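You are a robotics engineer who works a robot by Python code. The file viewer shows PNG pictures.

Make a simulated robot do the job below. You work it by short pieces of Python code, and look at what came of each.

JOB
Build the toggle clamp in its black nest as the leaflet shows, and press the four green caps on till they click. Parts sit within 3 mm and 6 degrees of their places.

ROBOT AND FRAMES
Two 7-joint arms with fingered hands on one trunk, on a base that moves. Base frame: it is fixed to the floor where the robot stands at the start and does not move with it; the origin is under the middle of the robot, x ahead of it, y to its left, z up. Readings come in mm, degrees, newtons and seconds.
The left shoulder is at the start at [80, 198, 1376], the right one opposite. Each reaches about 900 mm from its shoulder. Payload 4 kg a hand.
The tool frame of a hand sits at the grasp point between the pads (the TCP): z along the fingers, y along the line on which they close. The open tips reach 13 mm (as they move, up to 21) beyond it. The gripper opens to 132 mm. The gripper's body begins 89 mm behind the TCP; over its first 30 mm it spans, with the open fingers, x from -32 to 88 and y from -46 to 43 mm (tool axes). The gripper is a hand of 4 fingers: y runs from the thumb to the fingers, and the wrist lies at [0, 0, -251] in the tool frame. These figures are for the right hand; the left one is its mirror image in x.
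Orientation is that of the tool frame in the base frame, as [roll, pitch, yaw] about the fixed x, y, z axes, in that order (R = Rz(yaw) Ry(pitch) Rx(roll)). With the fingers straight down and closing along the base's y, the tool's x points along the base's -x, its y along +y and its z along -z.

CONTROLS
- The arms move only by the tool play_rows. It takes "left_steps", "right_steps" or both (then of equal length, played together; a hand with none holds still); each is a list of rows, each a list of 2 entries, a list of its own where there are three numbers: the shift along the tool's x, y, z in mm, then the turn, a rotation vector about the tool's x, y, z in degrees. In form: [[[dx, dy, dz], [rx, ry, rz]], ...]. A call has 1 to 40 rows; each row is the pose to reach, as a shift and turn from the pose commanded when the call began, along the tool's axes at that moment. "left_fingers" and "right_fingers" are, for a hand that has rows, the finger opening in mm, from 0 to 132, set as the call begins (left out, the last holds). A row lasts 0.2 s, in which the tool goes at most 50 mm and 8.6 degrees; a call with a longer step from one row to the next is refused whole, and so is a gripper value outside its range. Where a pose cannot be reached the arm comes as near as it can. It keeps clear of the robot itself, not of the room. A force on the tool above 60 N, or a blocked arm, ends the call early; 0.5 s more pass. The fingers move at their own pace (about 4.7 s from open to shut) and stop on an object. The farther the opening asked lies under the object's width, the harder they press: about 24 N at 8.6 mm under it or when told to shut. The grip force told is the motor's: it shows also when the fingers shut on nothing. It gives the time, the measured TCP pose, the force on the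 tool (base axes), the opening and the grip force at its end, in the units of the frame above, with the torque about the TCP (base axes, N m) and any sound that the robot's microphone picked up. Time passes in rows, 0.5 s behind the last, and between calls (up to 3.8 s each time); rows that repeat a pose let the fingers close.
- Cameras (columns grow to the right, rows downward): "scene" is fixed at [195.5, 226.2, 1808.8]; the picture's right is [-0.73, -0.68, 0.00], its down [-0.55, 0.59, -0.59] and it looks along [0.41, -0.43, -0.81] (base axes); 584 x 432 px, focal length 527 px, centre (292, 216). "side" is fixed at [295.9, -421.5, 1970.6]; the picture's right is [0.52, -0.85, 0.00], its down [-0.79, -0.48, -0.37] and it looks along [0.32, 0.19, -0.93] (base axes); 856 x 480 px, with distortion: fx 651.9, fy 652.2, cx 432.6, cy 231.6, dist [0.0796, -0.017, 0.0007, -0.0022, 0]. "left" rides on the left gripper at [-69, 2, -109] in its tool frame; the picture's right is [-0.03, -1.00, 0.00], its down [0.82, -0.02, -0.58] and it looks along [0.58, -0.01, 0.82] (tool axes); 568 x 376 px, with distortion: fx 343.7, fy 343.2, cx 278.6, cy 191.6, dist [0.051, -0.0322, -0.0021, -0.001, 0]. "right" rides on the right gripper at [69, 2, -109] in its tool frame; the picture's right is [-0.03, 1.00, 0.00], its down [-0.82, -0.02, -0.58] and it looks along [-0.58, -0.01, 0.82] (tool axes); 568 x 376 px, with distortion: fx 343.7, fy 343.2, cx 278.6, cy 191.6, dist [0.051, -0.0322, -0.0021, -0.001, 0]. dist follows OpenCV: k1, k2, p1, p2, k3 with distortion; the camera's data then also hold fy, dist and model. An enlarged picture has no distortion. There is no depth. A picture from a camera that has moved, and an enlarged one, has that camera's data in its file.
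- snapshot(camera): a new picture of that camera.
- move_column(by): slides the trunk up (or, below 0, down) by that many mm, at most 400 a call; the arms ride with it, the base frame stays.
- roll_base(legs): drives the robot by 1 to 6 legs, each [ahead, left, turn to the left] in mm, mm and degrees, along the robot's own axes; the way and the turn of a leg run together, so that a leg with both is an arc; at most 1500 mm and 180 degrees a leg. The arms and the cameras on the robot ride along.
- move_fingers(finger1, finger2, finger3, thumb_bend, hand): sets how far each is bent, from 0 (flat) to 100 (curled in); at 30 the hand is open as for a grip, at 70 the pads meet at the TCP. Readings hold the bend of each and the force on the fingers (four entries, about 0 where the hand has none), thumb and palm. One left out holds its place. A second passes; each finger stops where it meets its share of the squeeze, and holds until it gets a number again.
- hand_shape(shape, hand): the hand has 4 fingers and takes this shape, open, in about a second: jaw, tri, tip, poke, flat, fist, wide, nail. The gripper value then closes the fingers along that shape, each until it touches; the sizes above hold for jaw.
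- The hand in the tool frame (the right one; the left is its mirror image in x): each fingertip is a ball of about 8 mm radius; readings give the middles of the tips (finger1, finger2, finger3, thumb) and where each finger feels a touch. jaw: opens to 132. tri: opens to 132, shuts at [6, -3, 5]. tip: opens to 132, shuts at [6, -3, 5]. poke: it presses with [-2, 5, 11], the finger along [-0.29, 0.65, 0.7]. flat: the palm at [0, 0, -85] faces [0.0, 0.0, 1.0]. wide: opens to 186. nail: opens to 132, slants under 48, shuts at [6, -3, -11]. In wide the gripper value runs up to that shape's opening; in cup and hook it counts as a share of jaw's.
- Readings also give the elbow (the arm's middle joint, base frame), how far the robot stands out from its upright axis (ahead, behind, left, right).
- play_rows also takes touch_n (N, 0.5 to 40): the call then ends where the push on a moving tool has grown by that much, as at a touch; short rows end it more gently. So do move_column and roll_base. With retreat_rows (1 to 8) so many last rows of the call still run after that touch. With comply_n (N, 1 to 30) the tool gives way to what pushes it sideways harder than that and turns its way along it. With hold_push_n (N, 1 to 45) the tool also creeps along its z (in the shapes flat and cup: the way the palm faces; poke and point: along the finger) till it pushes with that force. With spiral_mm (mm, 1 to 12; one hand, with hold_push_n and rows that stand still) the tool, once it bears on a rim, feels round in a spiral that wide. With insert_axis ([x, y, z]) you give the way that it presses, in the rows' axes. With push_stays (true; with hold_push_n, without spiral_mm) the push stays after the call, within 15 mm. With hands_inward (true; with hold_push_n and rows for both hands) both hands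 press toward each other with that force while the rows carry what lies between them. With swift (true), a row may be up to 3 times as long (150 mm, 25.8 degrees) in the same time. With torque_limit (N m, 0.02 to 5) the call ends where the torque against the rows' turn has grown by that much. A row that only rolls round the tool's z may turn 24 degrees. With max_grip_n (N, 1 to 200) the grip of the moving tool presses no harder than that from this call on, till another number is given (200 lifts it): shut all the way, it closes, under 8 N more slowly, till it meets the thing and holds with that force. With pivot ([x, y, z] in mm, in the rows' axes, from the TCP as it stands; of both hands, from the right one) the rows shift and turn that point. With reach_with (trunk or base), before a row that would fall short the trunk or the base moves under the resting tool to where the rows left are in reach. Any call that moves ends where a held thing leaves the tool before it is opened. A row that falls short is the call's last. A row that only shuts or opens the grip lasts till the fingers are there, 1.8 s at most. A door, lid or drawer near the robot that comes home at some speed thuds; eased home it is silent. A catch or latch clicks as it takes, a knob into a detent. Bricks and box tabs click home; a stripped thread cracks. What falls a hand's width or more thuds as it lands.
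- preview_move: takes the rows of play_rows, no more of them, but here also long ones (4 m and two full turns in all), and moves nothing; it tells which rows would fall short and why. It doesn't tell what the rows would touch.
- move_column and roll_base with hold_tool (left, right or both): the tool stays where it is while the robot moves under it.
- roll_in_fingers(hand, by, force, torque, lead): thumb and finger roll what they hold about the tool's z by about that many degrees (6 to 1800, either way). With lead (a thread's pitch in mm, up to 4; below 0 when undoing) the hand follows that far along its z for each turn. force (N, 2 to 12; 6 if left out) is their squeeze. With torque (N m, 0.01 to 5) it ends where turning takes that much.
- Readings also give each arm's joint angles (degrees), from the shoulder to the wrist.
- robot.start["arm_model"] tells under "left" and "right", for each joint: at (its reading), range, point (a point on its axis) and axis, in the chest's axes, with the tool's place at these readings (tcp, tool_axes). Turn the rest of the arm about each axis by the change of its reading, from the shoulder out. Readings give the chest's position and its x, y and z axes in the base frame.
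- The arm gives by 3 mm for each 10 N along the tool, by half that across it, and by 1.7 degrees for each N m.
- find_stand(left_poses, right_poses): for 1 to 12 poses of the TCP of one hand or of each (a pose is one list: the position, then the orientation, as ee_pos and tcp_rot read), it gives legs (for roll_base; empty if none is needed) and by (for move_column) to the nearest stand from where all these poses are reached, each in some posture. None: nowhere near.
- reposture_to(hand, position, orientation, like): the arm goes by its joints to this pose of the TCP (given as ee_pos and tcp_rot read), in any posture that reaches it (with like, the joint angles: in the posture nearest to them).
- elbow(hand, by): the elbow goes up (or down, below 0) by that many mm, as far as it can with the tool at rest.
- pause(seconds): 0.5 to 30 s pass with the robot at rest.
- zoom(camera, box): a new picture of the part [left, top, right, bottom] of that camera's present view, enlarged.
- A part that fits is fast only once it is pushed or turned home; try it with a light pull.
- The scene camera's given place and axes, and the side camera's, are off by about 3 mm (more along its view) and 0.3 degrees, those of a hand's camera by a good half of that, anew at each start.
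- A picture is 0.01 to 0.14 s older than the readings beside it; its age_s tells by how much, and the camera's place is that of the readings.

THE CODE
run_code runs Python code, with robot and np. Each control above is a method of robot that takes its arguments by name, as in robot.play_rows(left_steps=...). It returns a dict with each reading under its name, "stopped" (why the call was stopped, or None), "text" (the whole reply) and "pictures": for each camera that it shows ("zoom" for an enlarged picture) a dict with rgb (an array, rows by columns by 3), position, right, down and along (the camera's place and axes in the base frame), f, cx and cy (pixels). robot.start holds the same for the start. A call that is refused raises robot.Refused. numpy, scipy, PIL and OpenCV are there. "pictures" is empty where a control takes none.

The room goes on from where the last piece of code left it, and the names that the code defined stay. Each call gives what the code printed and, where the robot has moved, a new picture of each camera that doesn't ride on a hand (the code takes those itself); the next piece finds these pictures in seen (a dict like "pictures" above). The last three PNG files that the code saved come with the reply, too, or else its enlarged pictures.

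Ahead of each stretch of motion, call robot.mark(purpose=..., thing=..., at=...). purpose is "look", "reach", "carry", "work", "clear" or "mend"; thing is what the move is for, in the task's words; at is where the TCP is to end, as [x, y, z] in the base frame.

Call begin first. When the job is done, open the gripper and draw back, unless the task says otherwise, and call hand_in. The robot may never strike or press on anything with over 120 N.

Request:
begin()

```text
The code runs in /workdir/runs/start0.
time: 0.0
left_ee_pos: [361.1, 142.0, 985.5]
left_tcp_rot: [179.9, 0.0, 179.9]
left_contact_force: [-0.4, 0.1, 0.2]
left_torque: [0.01, 0.02, 0.03]
left_finger_gap: 131.8
left_grasp_force: 0.1
left_shape: jaw
left_bend: [30.0, 30.0, 30.0, 30.0]
left_finger forces: [0.0, 0.0, 0.0, 0.0, 0.0, 0.0]
left_fingertips: [[-17.7, 74.0, 5.1], [18.1, 73.9, 5.1], [18.2, -74.3, 5.5], [-17.7, -74.3, 5.3]]
left_joint angles: [-11.2, -50.3, 83.3, 80.9, 117.4, 150.9, -141.4]
left_elbow: [70.9, 197.8, 1148.5]
right_ee_pos: [390.6, -241.4, 986.9]
right_tcp_rot: [-180.0, -0.1, -180.0]
right_contact_force: [0.8, -0.7, 0.4]
right_torque: [0.0, 0.03, 0.0]
right_finger_gap: 132.0
right_grasp_force: 0.1
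right_shape: jaw
right_bend: [30.0, 30.0, 30.0, 30.0]
right_finger forces: [0.0, 0.1, 0.0, 0.0, 0.0, 0.1]
right_fingertips: [[18.3, 73.9, 5.6], [-18.1, 72.9, 5.0], [-18.0, -74.2, 5.0], [17.6, -73.3, 5.2]]
right_joint angles: [8.0, -38.2, 74.7, 80.8, 108.6, 160.8, 10.7]
right_elbow: [103.2, -200.3, 1130.1]
trunk travel left (down, up): [-786.0, 54.0]
robot x, y, heading: [1.4, -4.3, -0.0]
stands out: [456.0, 275.0, 285.0, 324.0]
chest position: [2.0, -1.1, 1376.8]
chest axes: [[1.0, 0.0, -0.001], [0.0, 1.0, 0.0002], [0.001, -0.0002, 1.0]]
at 0 s; pictures: scene, side
```

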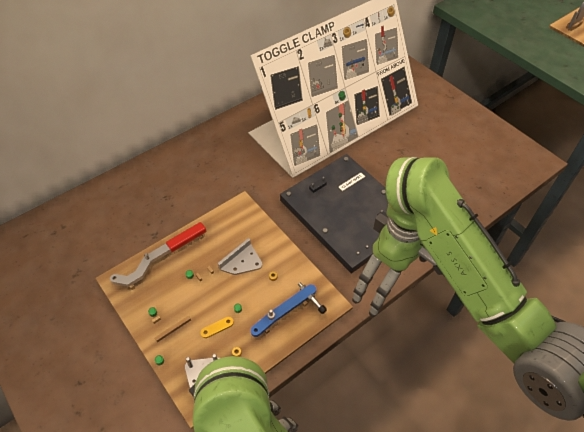

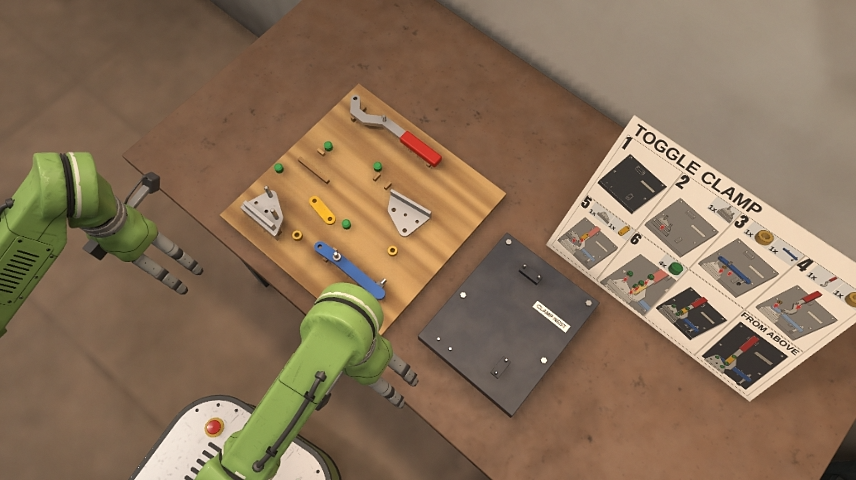

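```python
from PIL import Image
import os
print(os.getcwd())
def Z(cam, box, name):
    r = robot.zoom(camera=cam, box=box)
    p = r['pictures']['zoom']
    Image.fromarray(p['rgb']).save(name)
    return p
p=Z('side',[540,105,856,410],'z1.png')
print({k:(v if k!='rgb' else v.shape) for k,v in p.items()})
p=Z('scene',[245,0,425,180],'z2.png')
p=Z('side',[210,75,515,335],'z3.png')
print(robot.start.keys())
```

```text
/workdir/runs/start0
{'position': array([ 295.9, -421.5, 1970.6]), 'right': array([ 0.5218, -0.8531,  0.    ]), 'down': array([-0.7918, -0.4843, -0.3721]), 'along': array([ 0.3174,  0.1941, -0.9282]), 'f': 1030.6, 'cx': 157.7, 'cy': 199.2, 'age_s': 0.049, 'rgb': (479, 856, 3)}
dict_keys(['stopped', 'text', 'time', 'left_ee_pos', 'left_tcp_rot', 'left_contact_force', 'left_torque', 'left_finger_gap', 'left_grasp_force', 'left_shape', 'left_bend', 'left_finger forces', 'left_fingertips', 'left_joint angles', 'left_elbow', 'right_ee_pos', 'right_tcp_rot', 'right_contact_force', 'right_torque', 'right_finger_gap', 'right_grasp_force', 'right_shape', 'right_bend', 'right_finger forces', 'right_fingertips', 'right_joint angles', 'right_elbow', 'trunk travel left (down, up)', 'robot x, y, heading', 'stands out', 'chest position', 'chest axes', 'pictures', 'arm_model'])
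at 0 s; pictures: z1.png, z2.png, z3.png
```

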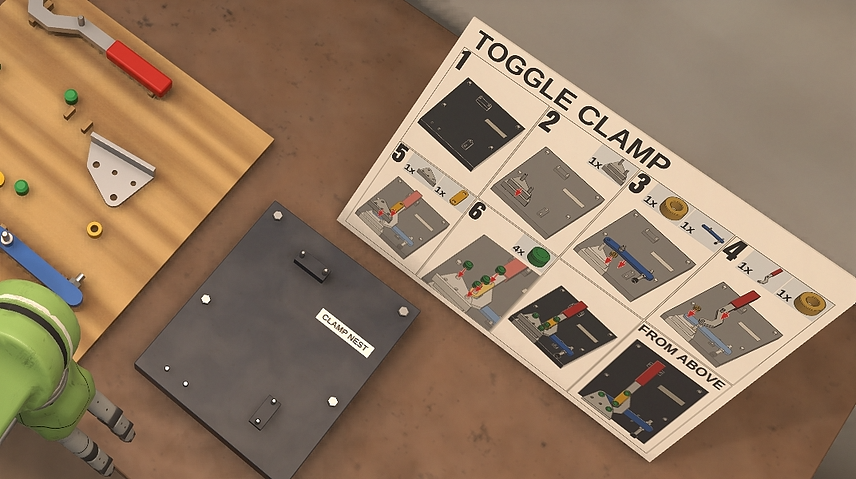

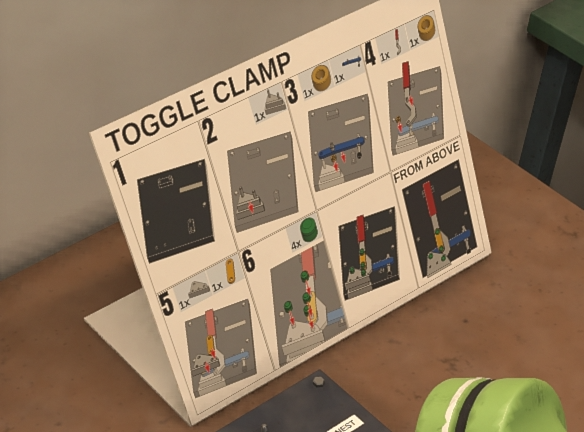

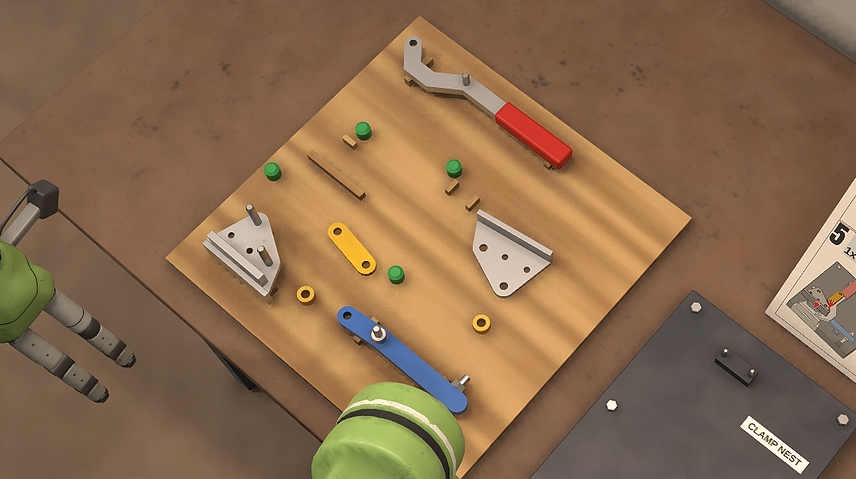

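```python
import cv2
def proj(p, X):
    X=np.asarray(X,float); d=X-p['position']
    R=np.array([p['right'],p['down'],p['along']])
    c=d@R.T
    x=c[...,0]/c[...,2]; y=c[...,1]/c[...,2]
    if 'dist' in p and p['dist'] is not None:
        k1,k2,p1,p2,k3=p['dist']; r2=x*x+y*y; q=1+k1*r2+k2*r2*r2+k3*r2**3
        x,y=x*q+2*p1*x*y+p2*(r2+2*x*x), y*q+p1*(r2+2*y*y)+2*p2*x*y
    return np.stack([p['f']*x+p['cx'], p.get('fy',p['f'])*y+p['cy']],-1)
def ray(p,uv):
    uv=np.asarray(uv,float)
    x=(uv[0]-p['cx'])/p['f']; y=(uv[1]-p['cy'])/p.get('fy',p['f'])
    if 'dist' in p and p['dist'] is not None:
        K=np.array([[p['f'],0,p['cx']],[0,p.get('fy',p['f']),p['cy']],[0,0,1]])
        x,y=cv2.undistortPoints(uv.reshape(1,1,2),K,np.array(p['dist'],float)).ravel()
    d=x*np.array(p['right'])+y*np.array(p['down'])+np.array(p['along'])
    return np.array(p['position'],float), d/np.linalg.norm(d)
def onz(p,uv,z):
    o,d=ray(p,uv); return o+d*(z-o[2])/d[2]
def tri(obs):
    A=np.zeros((3,3));b=np.zeros(3)
    rs=[ray(p,uv) for p,uv in obs]
    for o,d in rs:
        M=np.eye(3)-np.outer(d,d);A+=M;b+=M@o
    X=np.linalg.solve(A,b)
    return X,[float(np.linalg.norm(np.cross(X-o,d))) for o,d in rs]
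SZ={'side':(856,480),'scene':(584,432),'left':(568,376),'right':(568,376)}
def mosaic(cam, box, k=6):
    W,H=SZ[cam]; w=W/k; h=H/k
    nx=max(1,int(np.ceil((box[2]-box[0]-w)/(w*0.88)))+1); ny=max(1,int(np.ceil((box[3]-box[1]-h)/(h*0.88)))+1)
    xs=np.linspace(box[0],max(box[0],box[2]-w),nx); ys=np.linspace(box[1],max(box[1],box[3]-h),ny)
    tiles=[]
    for x in xs:
        for y in ys:
            x=min(x,W-w);y=min(y,H-h)
            tiles.append(robot.zoom(camera=cam,box=[float(x),float(y),float(x+w),float(y+h)])['pictures']['zoom'])
    f=float(np.mean([t['f'] for t in tiles]))
    x0=min((0-t['cx'])/t['f'] for t in tiles); x1=max((t['rgb'].shape[1]-t['cx'])/t['f'] for t in tiles)
    y0=min((0-t['cy'])/t['f'] for t in tiles); y1=max((t['rgb'].shape[0]-t['cy'])/t['f'] for t in tiles)
    Wm=int((x1-x0)*f);Hm=int((y1-y0)*f)
    acc=np.zeros((Hm,Wm,3),np.float32);ww=np.zeros((Hm,Wm),np.float32)
    cx=-x0*f;cy=-y0*f
    for t in tiles:
        s=f/t['f'];M=np.array([[s,0,cx-s*t['cx']],[0,s,cy-s*t['cy']]])
        m=np.zeros(t['rgb'].shape[:2],np.float32);m[3:-3,3:-3]=1
        m=cv2.warpAffine(m,M,(Wm,Hm))
        acc+=cv2.warpAffine(t['rgb'].astype(np.float32),M,(Wm,Hm),flags=cv2.INTER_CUBIC)*m[...,None];ww+=m
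    out=dict(tiles[0]);out['rgb']=np.clip(acc/np.maximum(ww,1e-6)[...,None],0,255).astype(np.uint8);out.update(f=f,cx=cx,cy=cy)
    return out
def save(a,name):
    Image.fromarray(a['rgb'] if isinstance(a,dict) else a).save(name)
import time
t=time.time()
Ls=mosaic('side',[540,105,856,410]); print(time.time()-t)
Lc=mosaic('scene',[245,0,425,180]); print(time.time()-t)
save(Ls,'Ls.png');save(Lc,'Lc.png');print(Ls['rgb'].shape,Lc['rgb'].shape)
```

```text
11.813560247421265
14.72953987121582
(1824, 1867, 3) (1080, 1080, 3)
at 0 s; pictures: Ls.png, Lc.png
```

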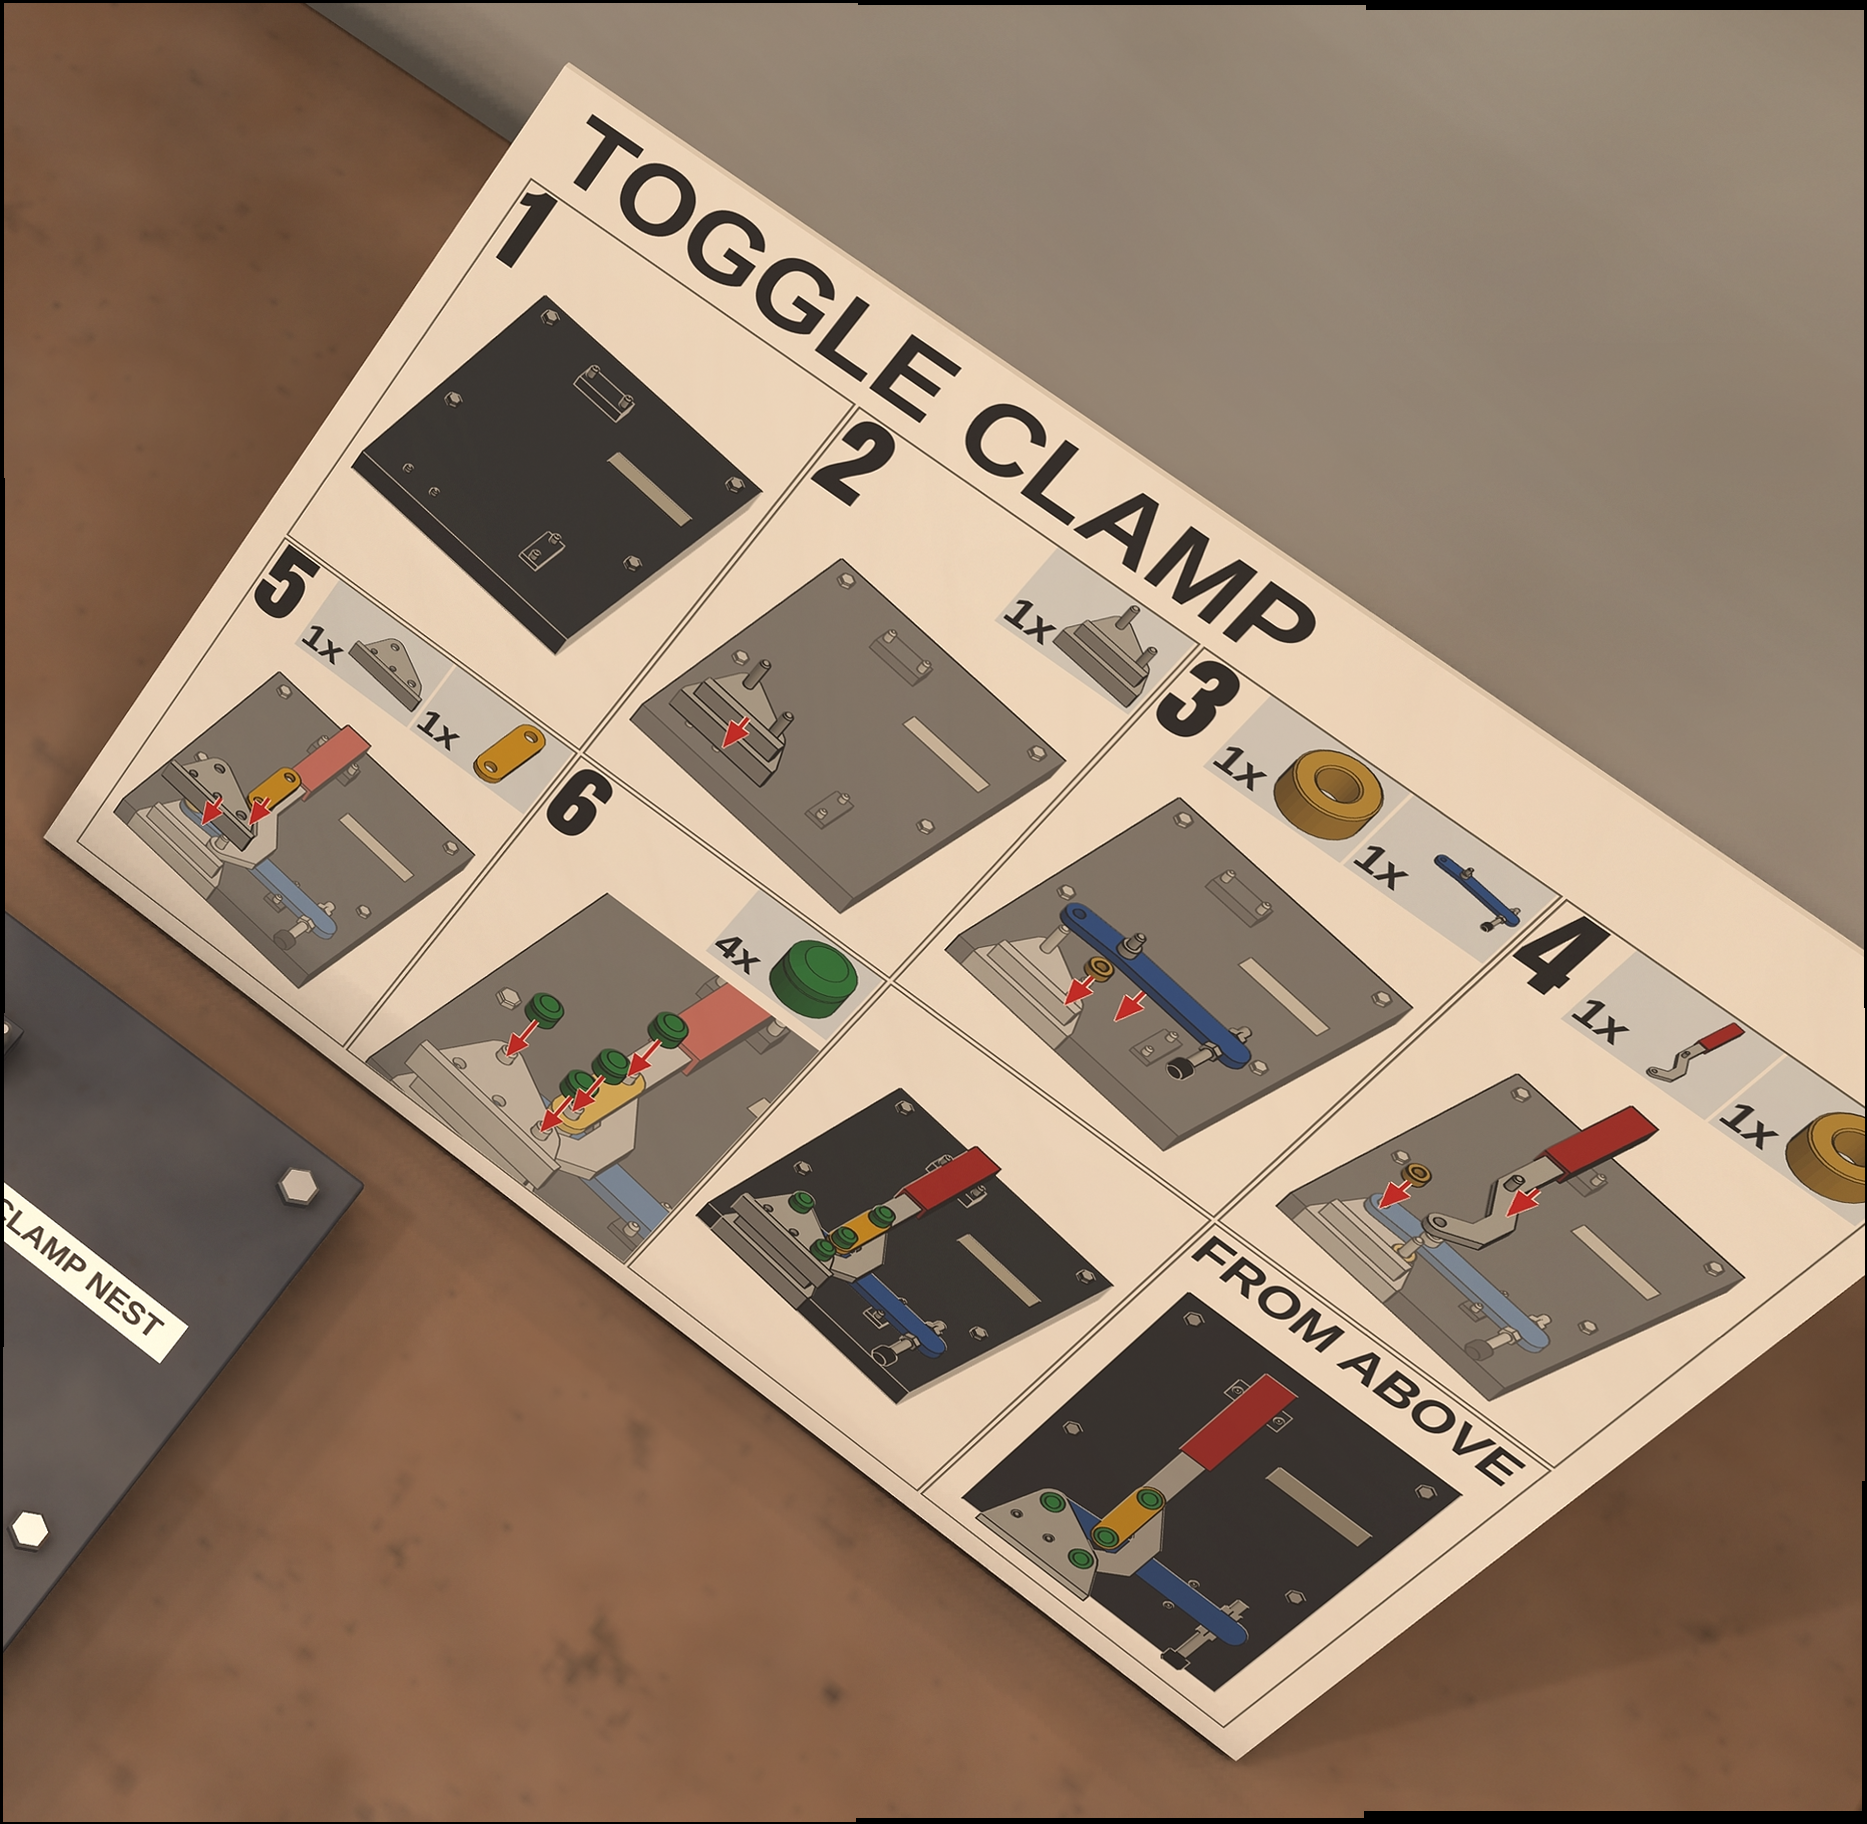

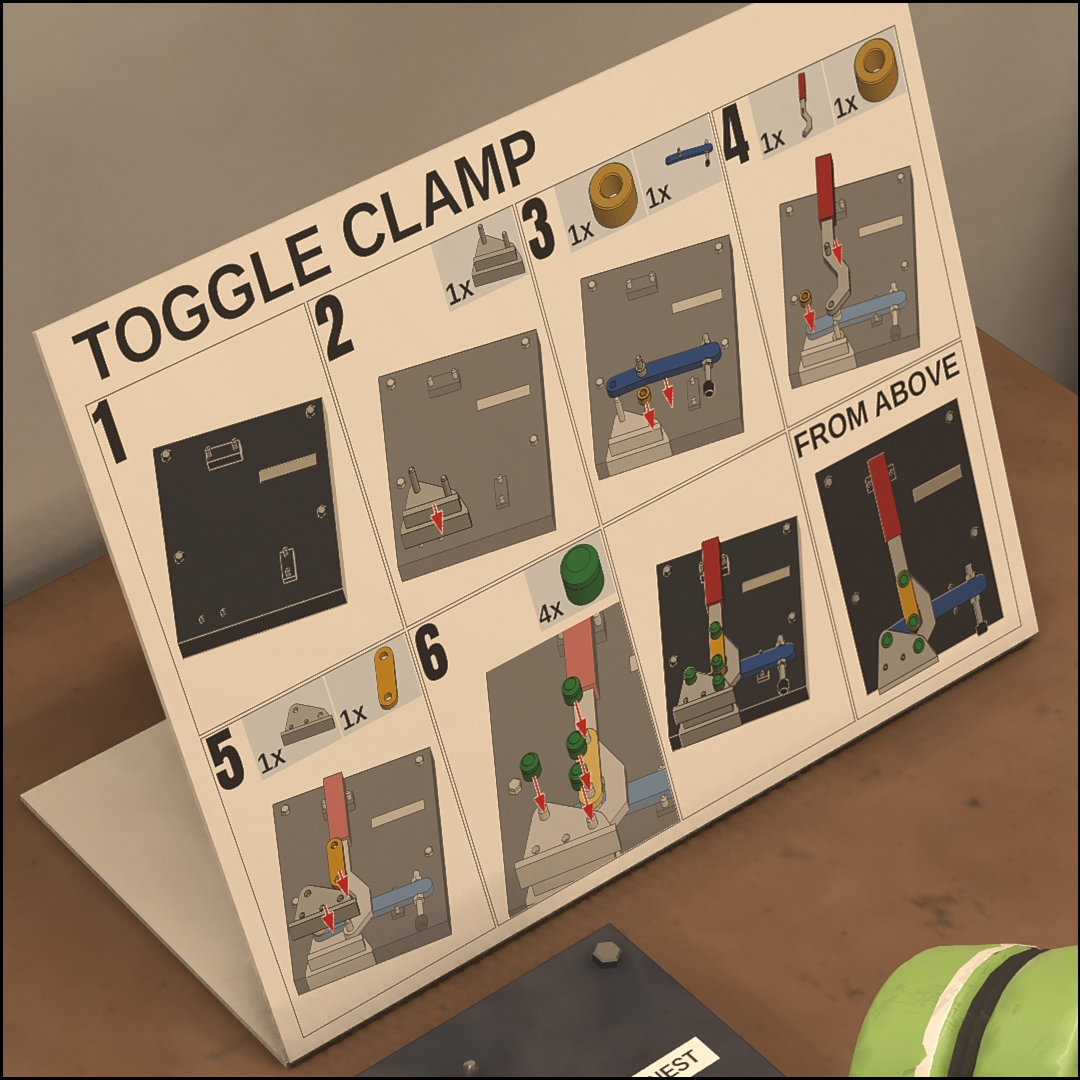

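```python
A,_=tri([(Ls,(568,64)),(Lc,(34,331))]);print(A,_)
B,_=tri([(Ls,(44,838)),(Lc,(288,1063))]);print(B,_)
C,_=tri([(Ls,(1236,1760)),(Lc,(1039,632))]);print(C,_)
u=(C-B);v=(B-A);print(np.linalg.norm(u),np.linalg.norm(v))
s=6
Wd=int(np.linalg.norm(u)*s);Hd=int(np.linalg.norm(v)*s)
gx,gy=np.meshgrid(np.arange(Wd)/Wd,np.arange(Hd)/Hd)
P=A+gx[...,None]*u+gy[...,None]*v
m=proj(Ls,P).astype(np.float32)
leaf=cv2.remap(Ls['rgb'],m[...,0],m[...,1],cv2.INTER_CUBIC)
save(leaf,'leaf.png')
Ts=mosaic('side',[215,75,610,425])
Tc=mosaic('scene',[90,150,400,420])
save(Ts,'Ts.png');save(Tc,'Tc.png')
```

```text
[ 913.84150179 -404.46657546 1102.01752811] [3.685283783280525, 3.685283783280521]
[ 765.08816331 -378.67751804  840.39249878] [4.1296210495039185, 4.129621049503902]
[ 692.52355622 -793.09341746  842.68479969] [5.053132050036786, 5.053132050037021]
420.7272448308904 302.06007211498246
at 0 s; pictures: Tc.png
```

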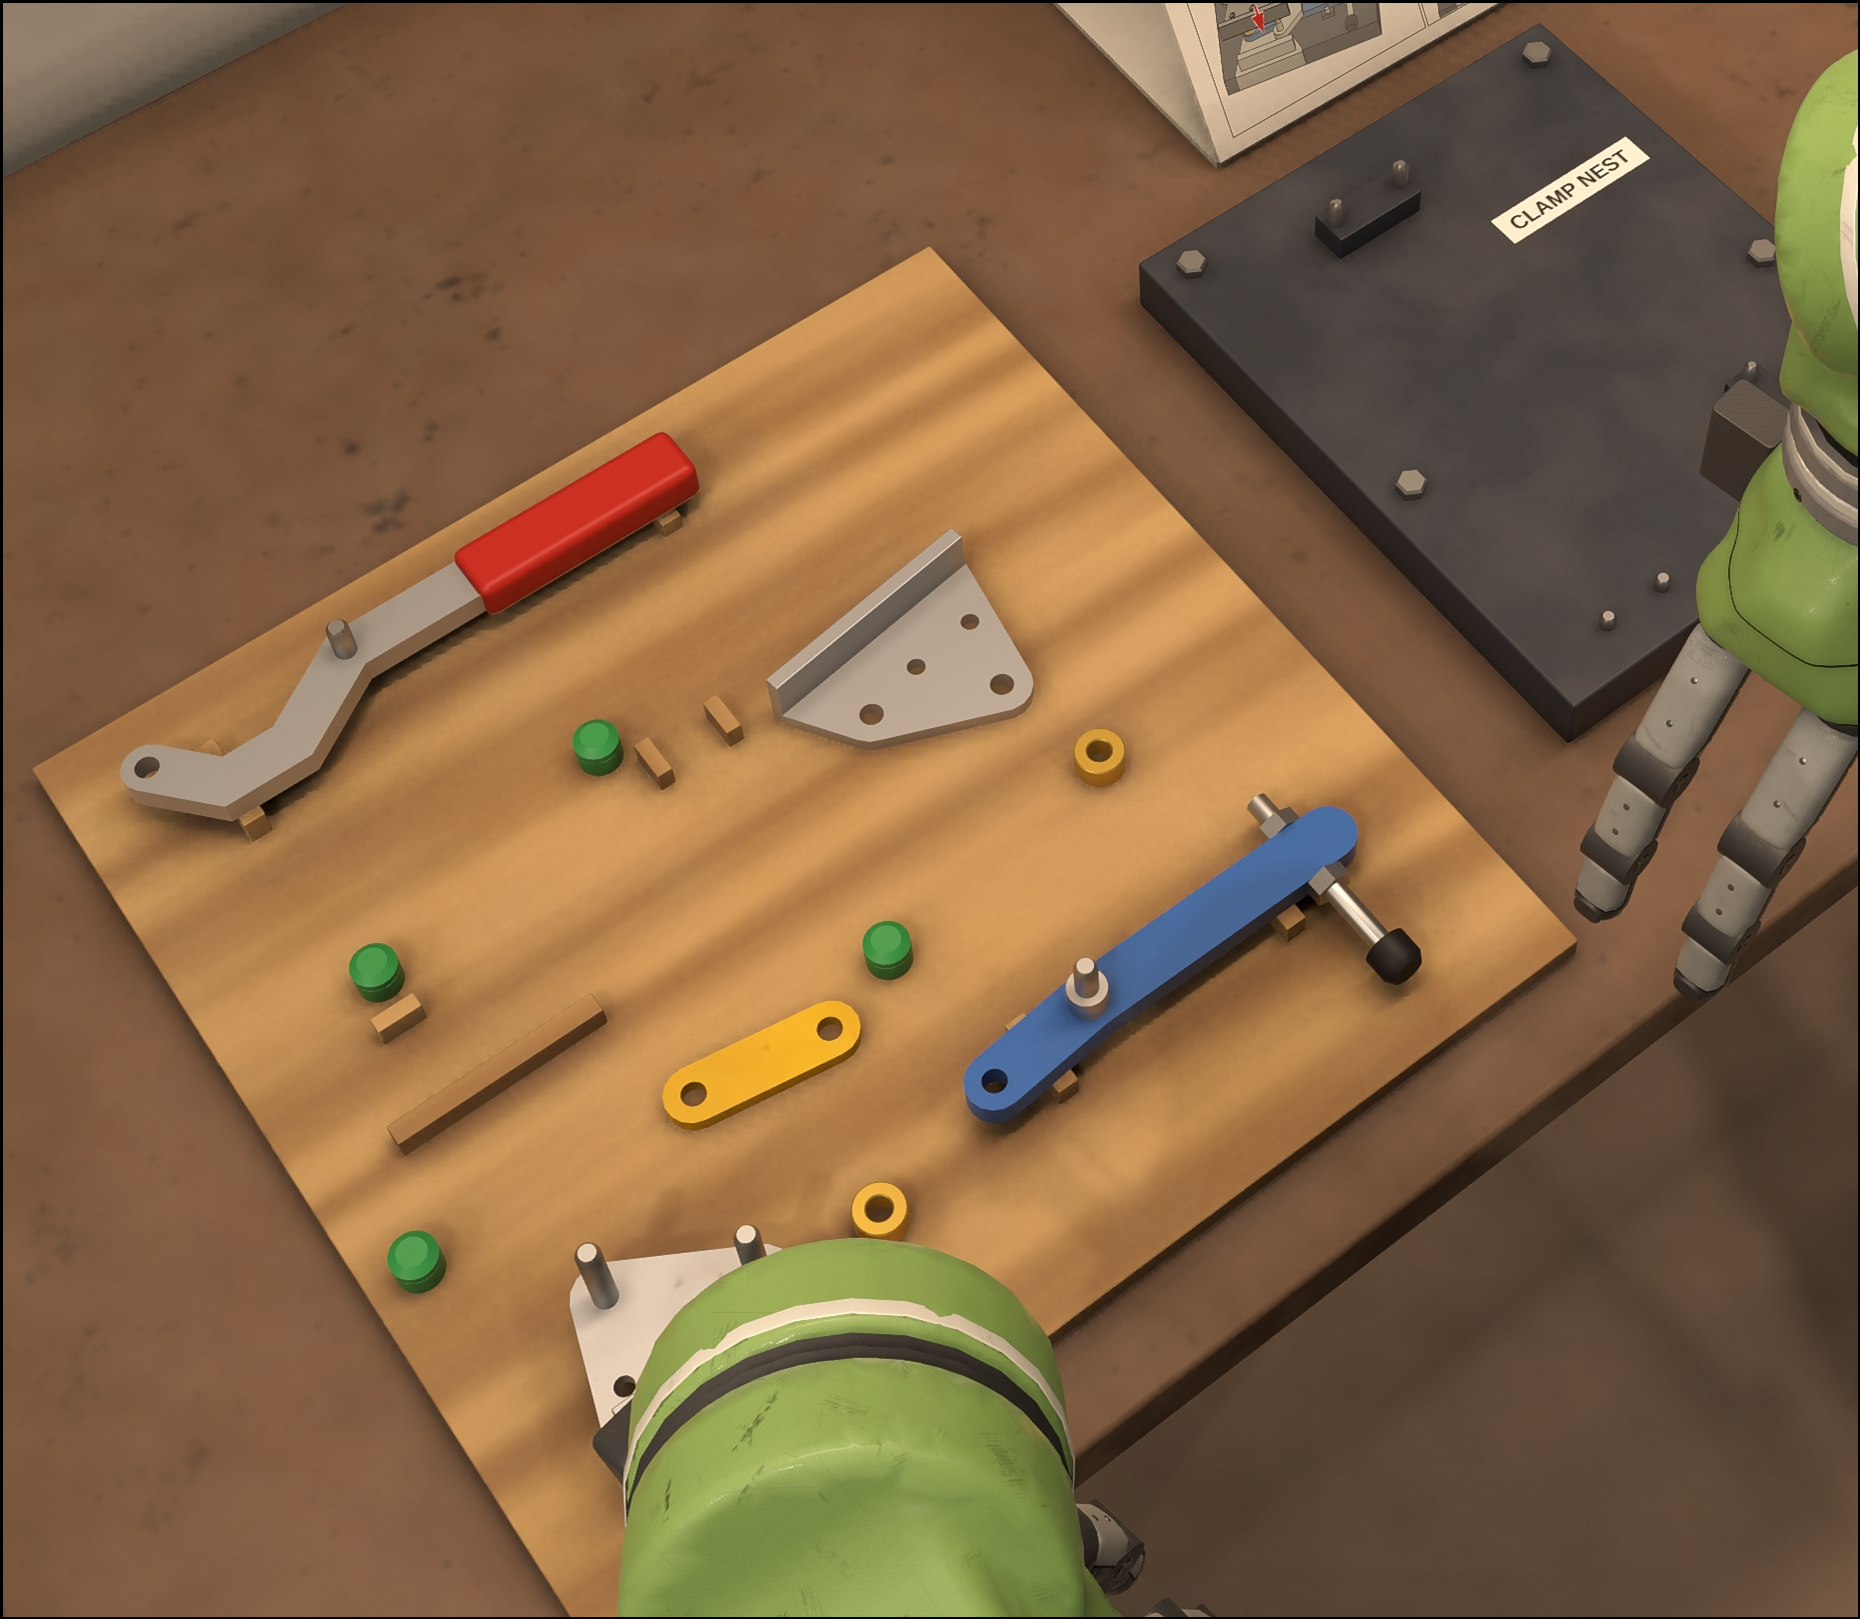

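View /workdir/runs/start0/Ts.png

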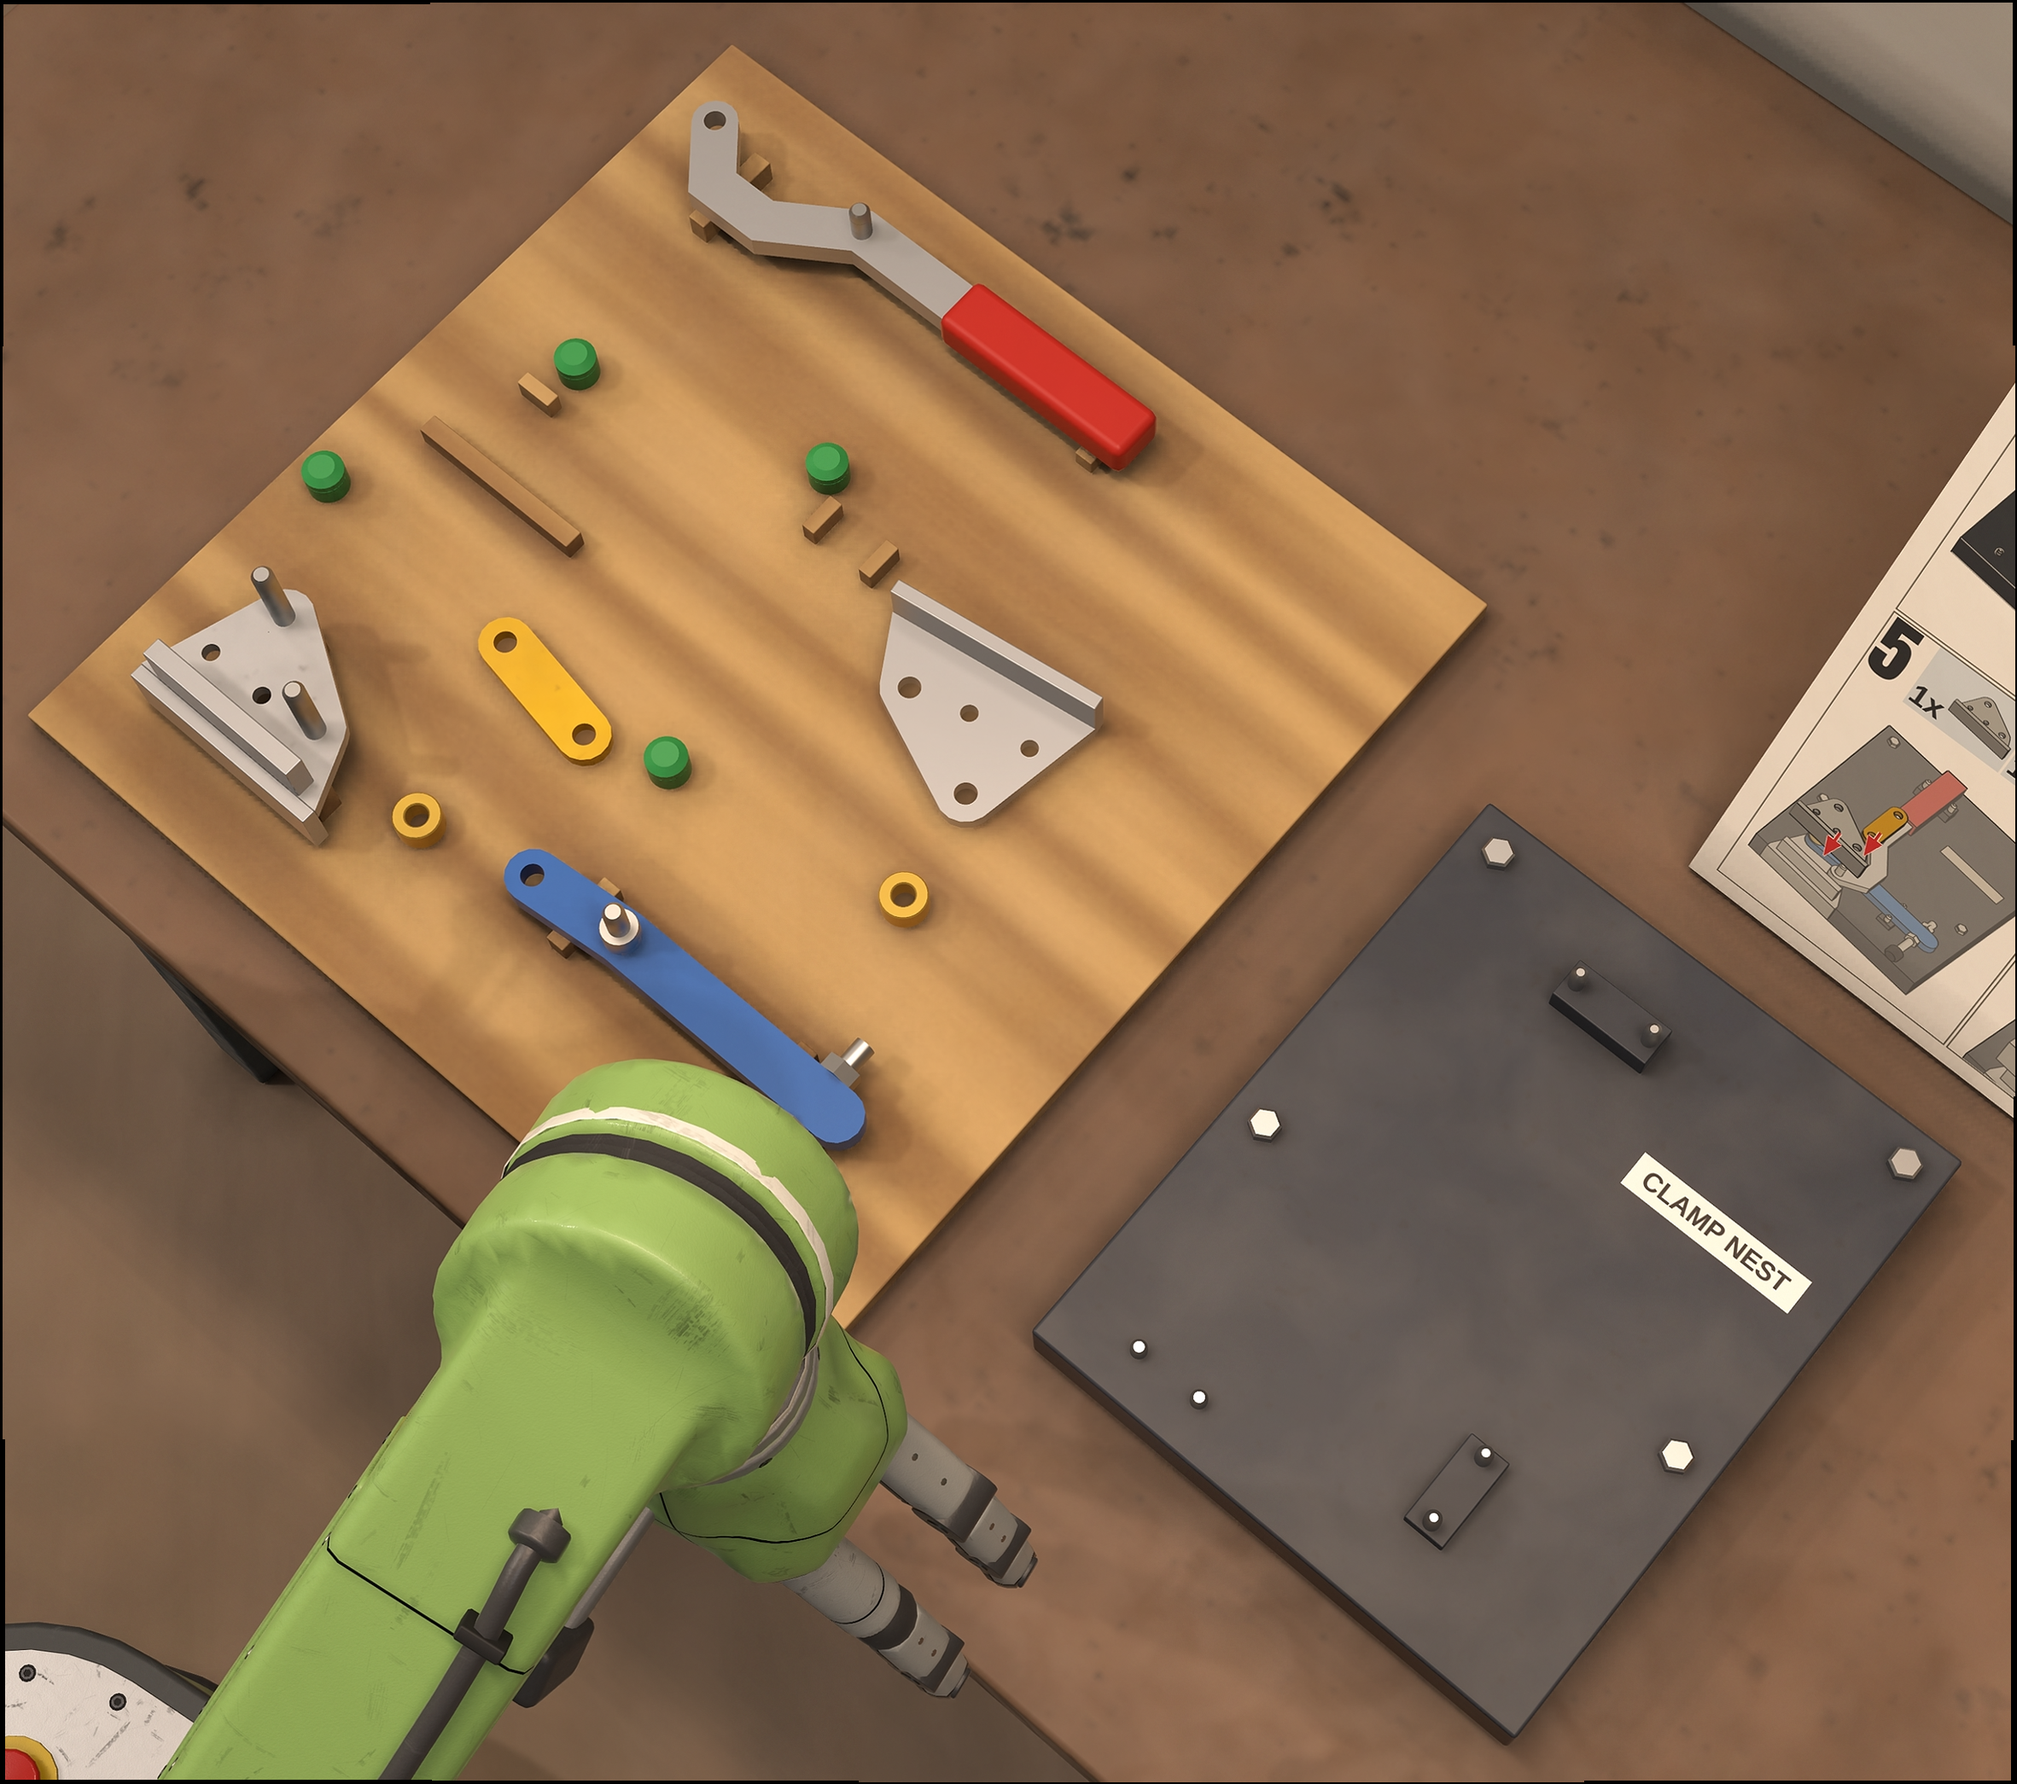

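View /workdir/runs/start0/leaf.png

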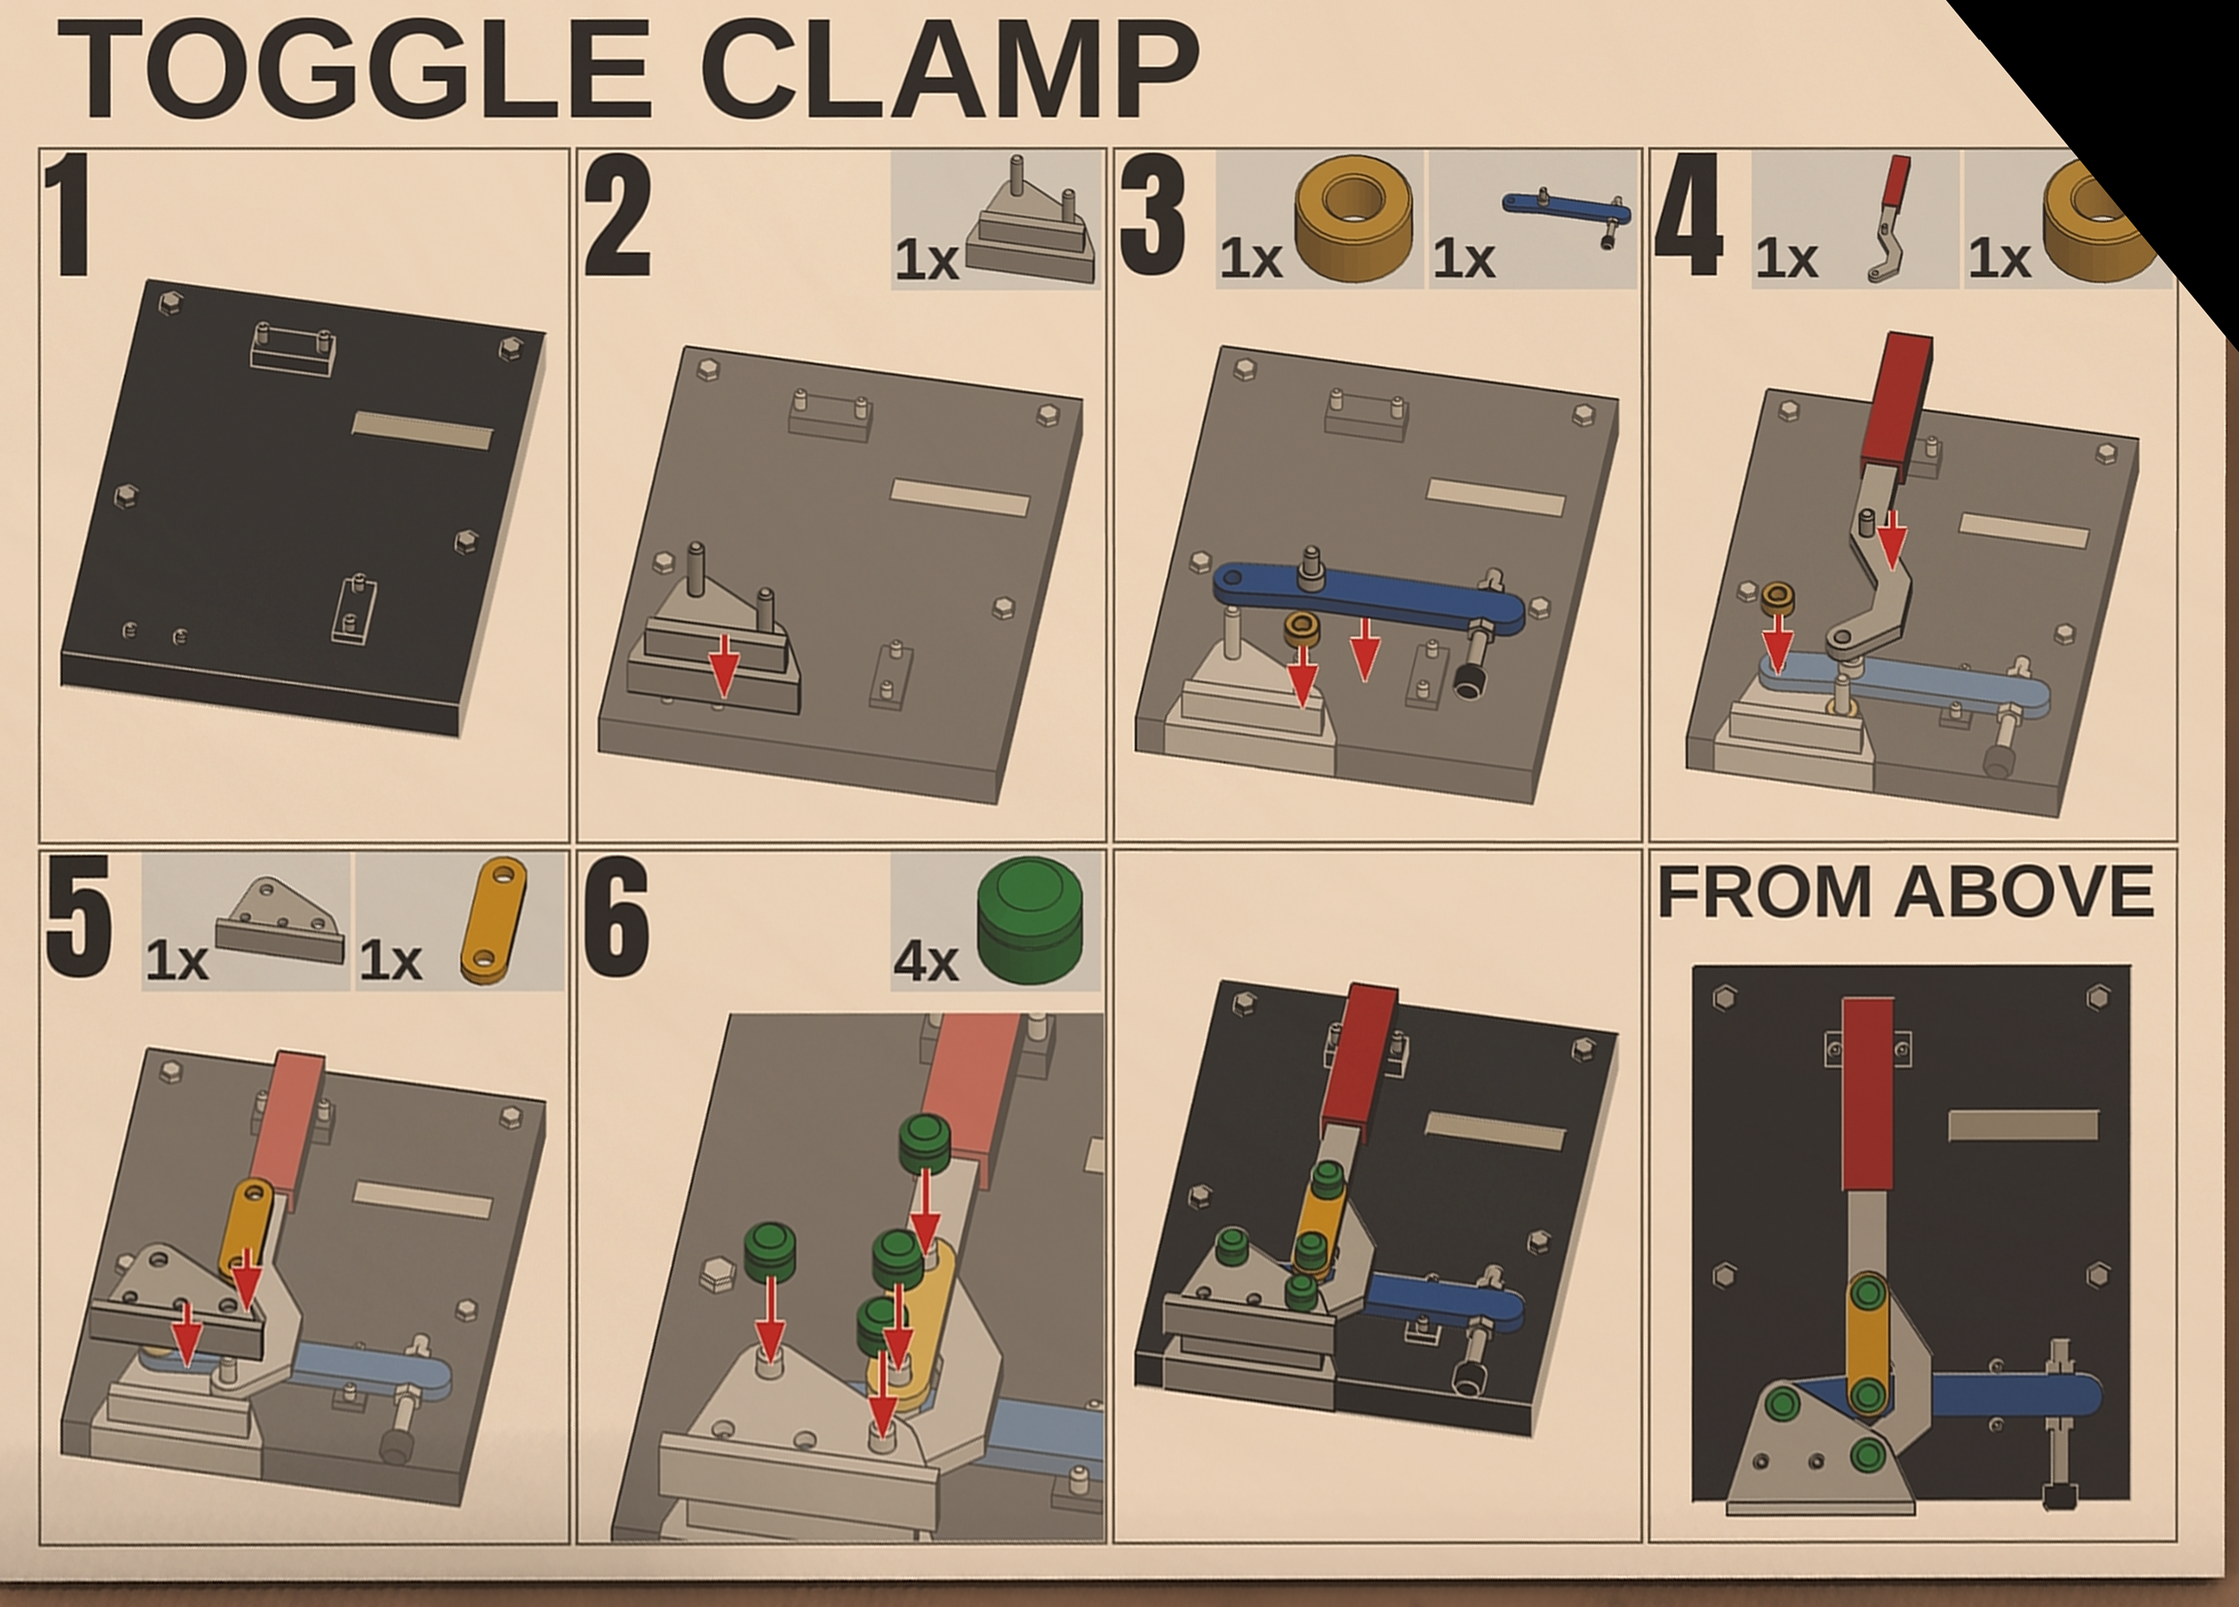

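```python
rl=robot.snapshot(camera='left'); rr=robot.snapshot(camera='right')
print(rl['text']); print({k:(v if k!='rgb' else v.shape) for k,v in rr['pictures']['right'].items()})
print(robot.start['arm_model'])
Hl0=mosaic('left',[0,0,568,376],k=2.5);Hr0=mosaic('right',[0,0,568,376],k=2.5)
save(Hl0,'Hl0.png');save(Hr0,'Hr0.png')
```

```text
taken
{'position': array([ 321.9, -240.3, 1096. ]), 'right': array([2.560e-02, 9.997e-01, 5.000e-04]), 'down': array([ 0.8165, -0.0211,  0.5769]), 'along': array([ 0.5767, -0.0144, -0.8169]), 'f': 343.7, 'cx': 278.6, 'cy': 191.6, 'fy': 343.2, 'dist': array([ 0.051 , -0.0322, -0.0021, -0.001 ,  0.    ]), 'model': 'radial', 'age_s': 0.024, 'rgb': (376, 568, 3)}
{'left': {'at': [-11.17, -50.31, 83.31, 80.89, 117.44, 150.88, -141.39], 'range': [[-107.0, 107.0], [-66.0, 124.0], [-26.0, 95.0], [2.0, 147.0], [-164.0, 164.0], [-164.0, 164.0], [-172.0, 172.0]], 'point': [[78.5, 197.8, 100.2], [78.6, 197.7, 0.2], [-48.0, 222.8, -107.2], [71.5, 199.2, -228.3], [173.4, 179.1, -221.6], [359.4, 142.3, -137.4], [359.5, 142.3, -207.4]], 'axis': [[-0.001, 0.0002, 1.0], [-0.1937, -0.9811, 0.0], [-0.1937, -0.9811, 0.0], [-0.1937, -0.9811, 0.0], [-0.8966, 0.177, -0.4059], [-0.6773, 0.5404, 0.4993], [-0.0011, 0.0001, 1.0]], 'slides': [False, False, False, False, False, False, False], 'tcp': [359.7, 142.3, -388.7], 'tool_axes': [[-1.0, -0.0001, -0.0011], [-0.0001, 1.0, -0.0001], [0.0011, -0.0001, -1.0]]}, 'right': {'at': [8.0, -38.24, 74.73, 80.78, 108.65, 160.84, 10.65], 'range': [[-107.0, 107.0], [-66.0, 124.0], [-26.0, 95.0], [2.0, 147.0], [-164.0, 164.0], [-164.0, 164.0], [-172.0, 172.0]], 'point': [[78.5, -197.3, 100.3], [78.6, -197.3, 0.2], [-24.2, -182.9, -131.8], [103.5, -200.8, -245.2], [205.8, -215.2, -232.4], [388.3, -240.8, -137.2], [388.4, -240.8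, -207.2]], 'axis': [[0.001, -0.0002, -1.0], [-0.1391, -0.9903, 0.0], [-0.1391, -0.9903, 0.0], [-0.1391, -0.9903, 0.0], [0.8798, -0.1236, 0.4591], [0.8515, 0.16, -0.4993], [0.0011, -0.0001, -1.0]], 'slides': [False, False, False, False, False, False, False], 'tcp': [388.6, -240.8, -388.5], 'tool_axes': [[-1.0, 0.0, -0.001], [0.0, 1.0, -0.0001], [0.0011, -0.0001, -1.0]]}}
at 0 s; pictures: Hl0.png, Hr0.png
```

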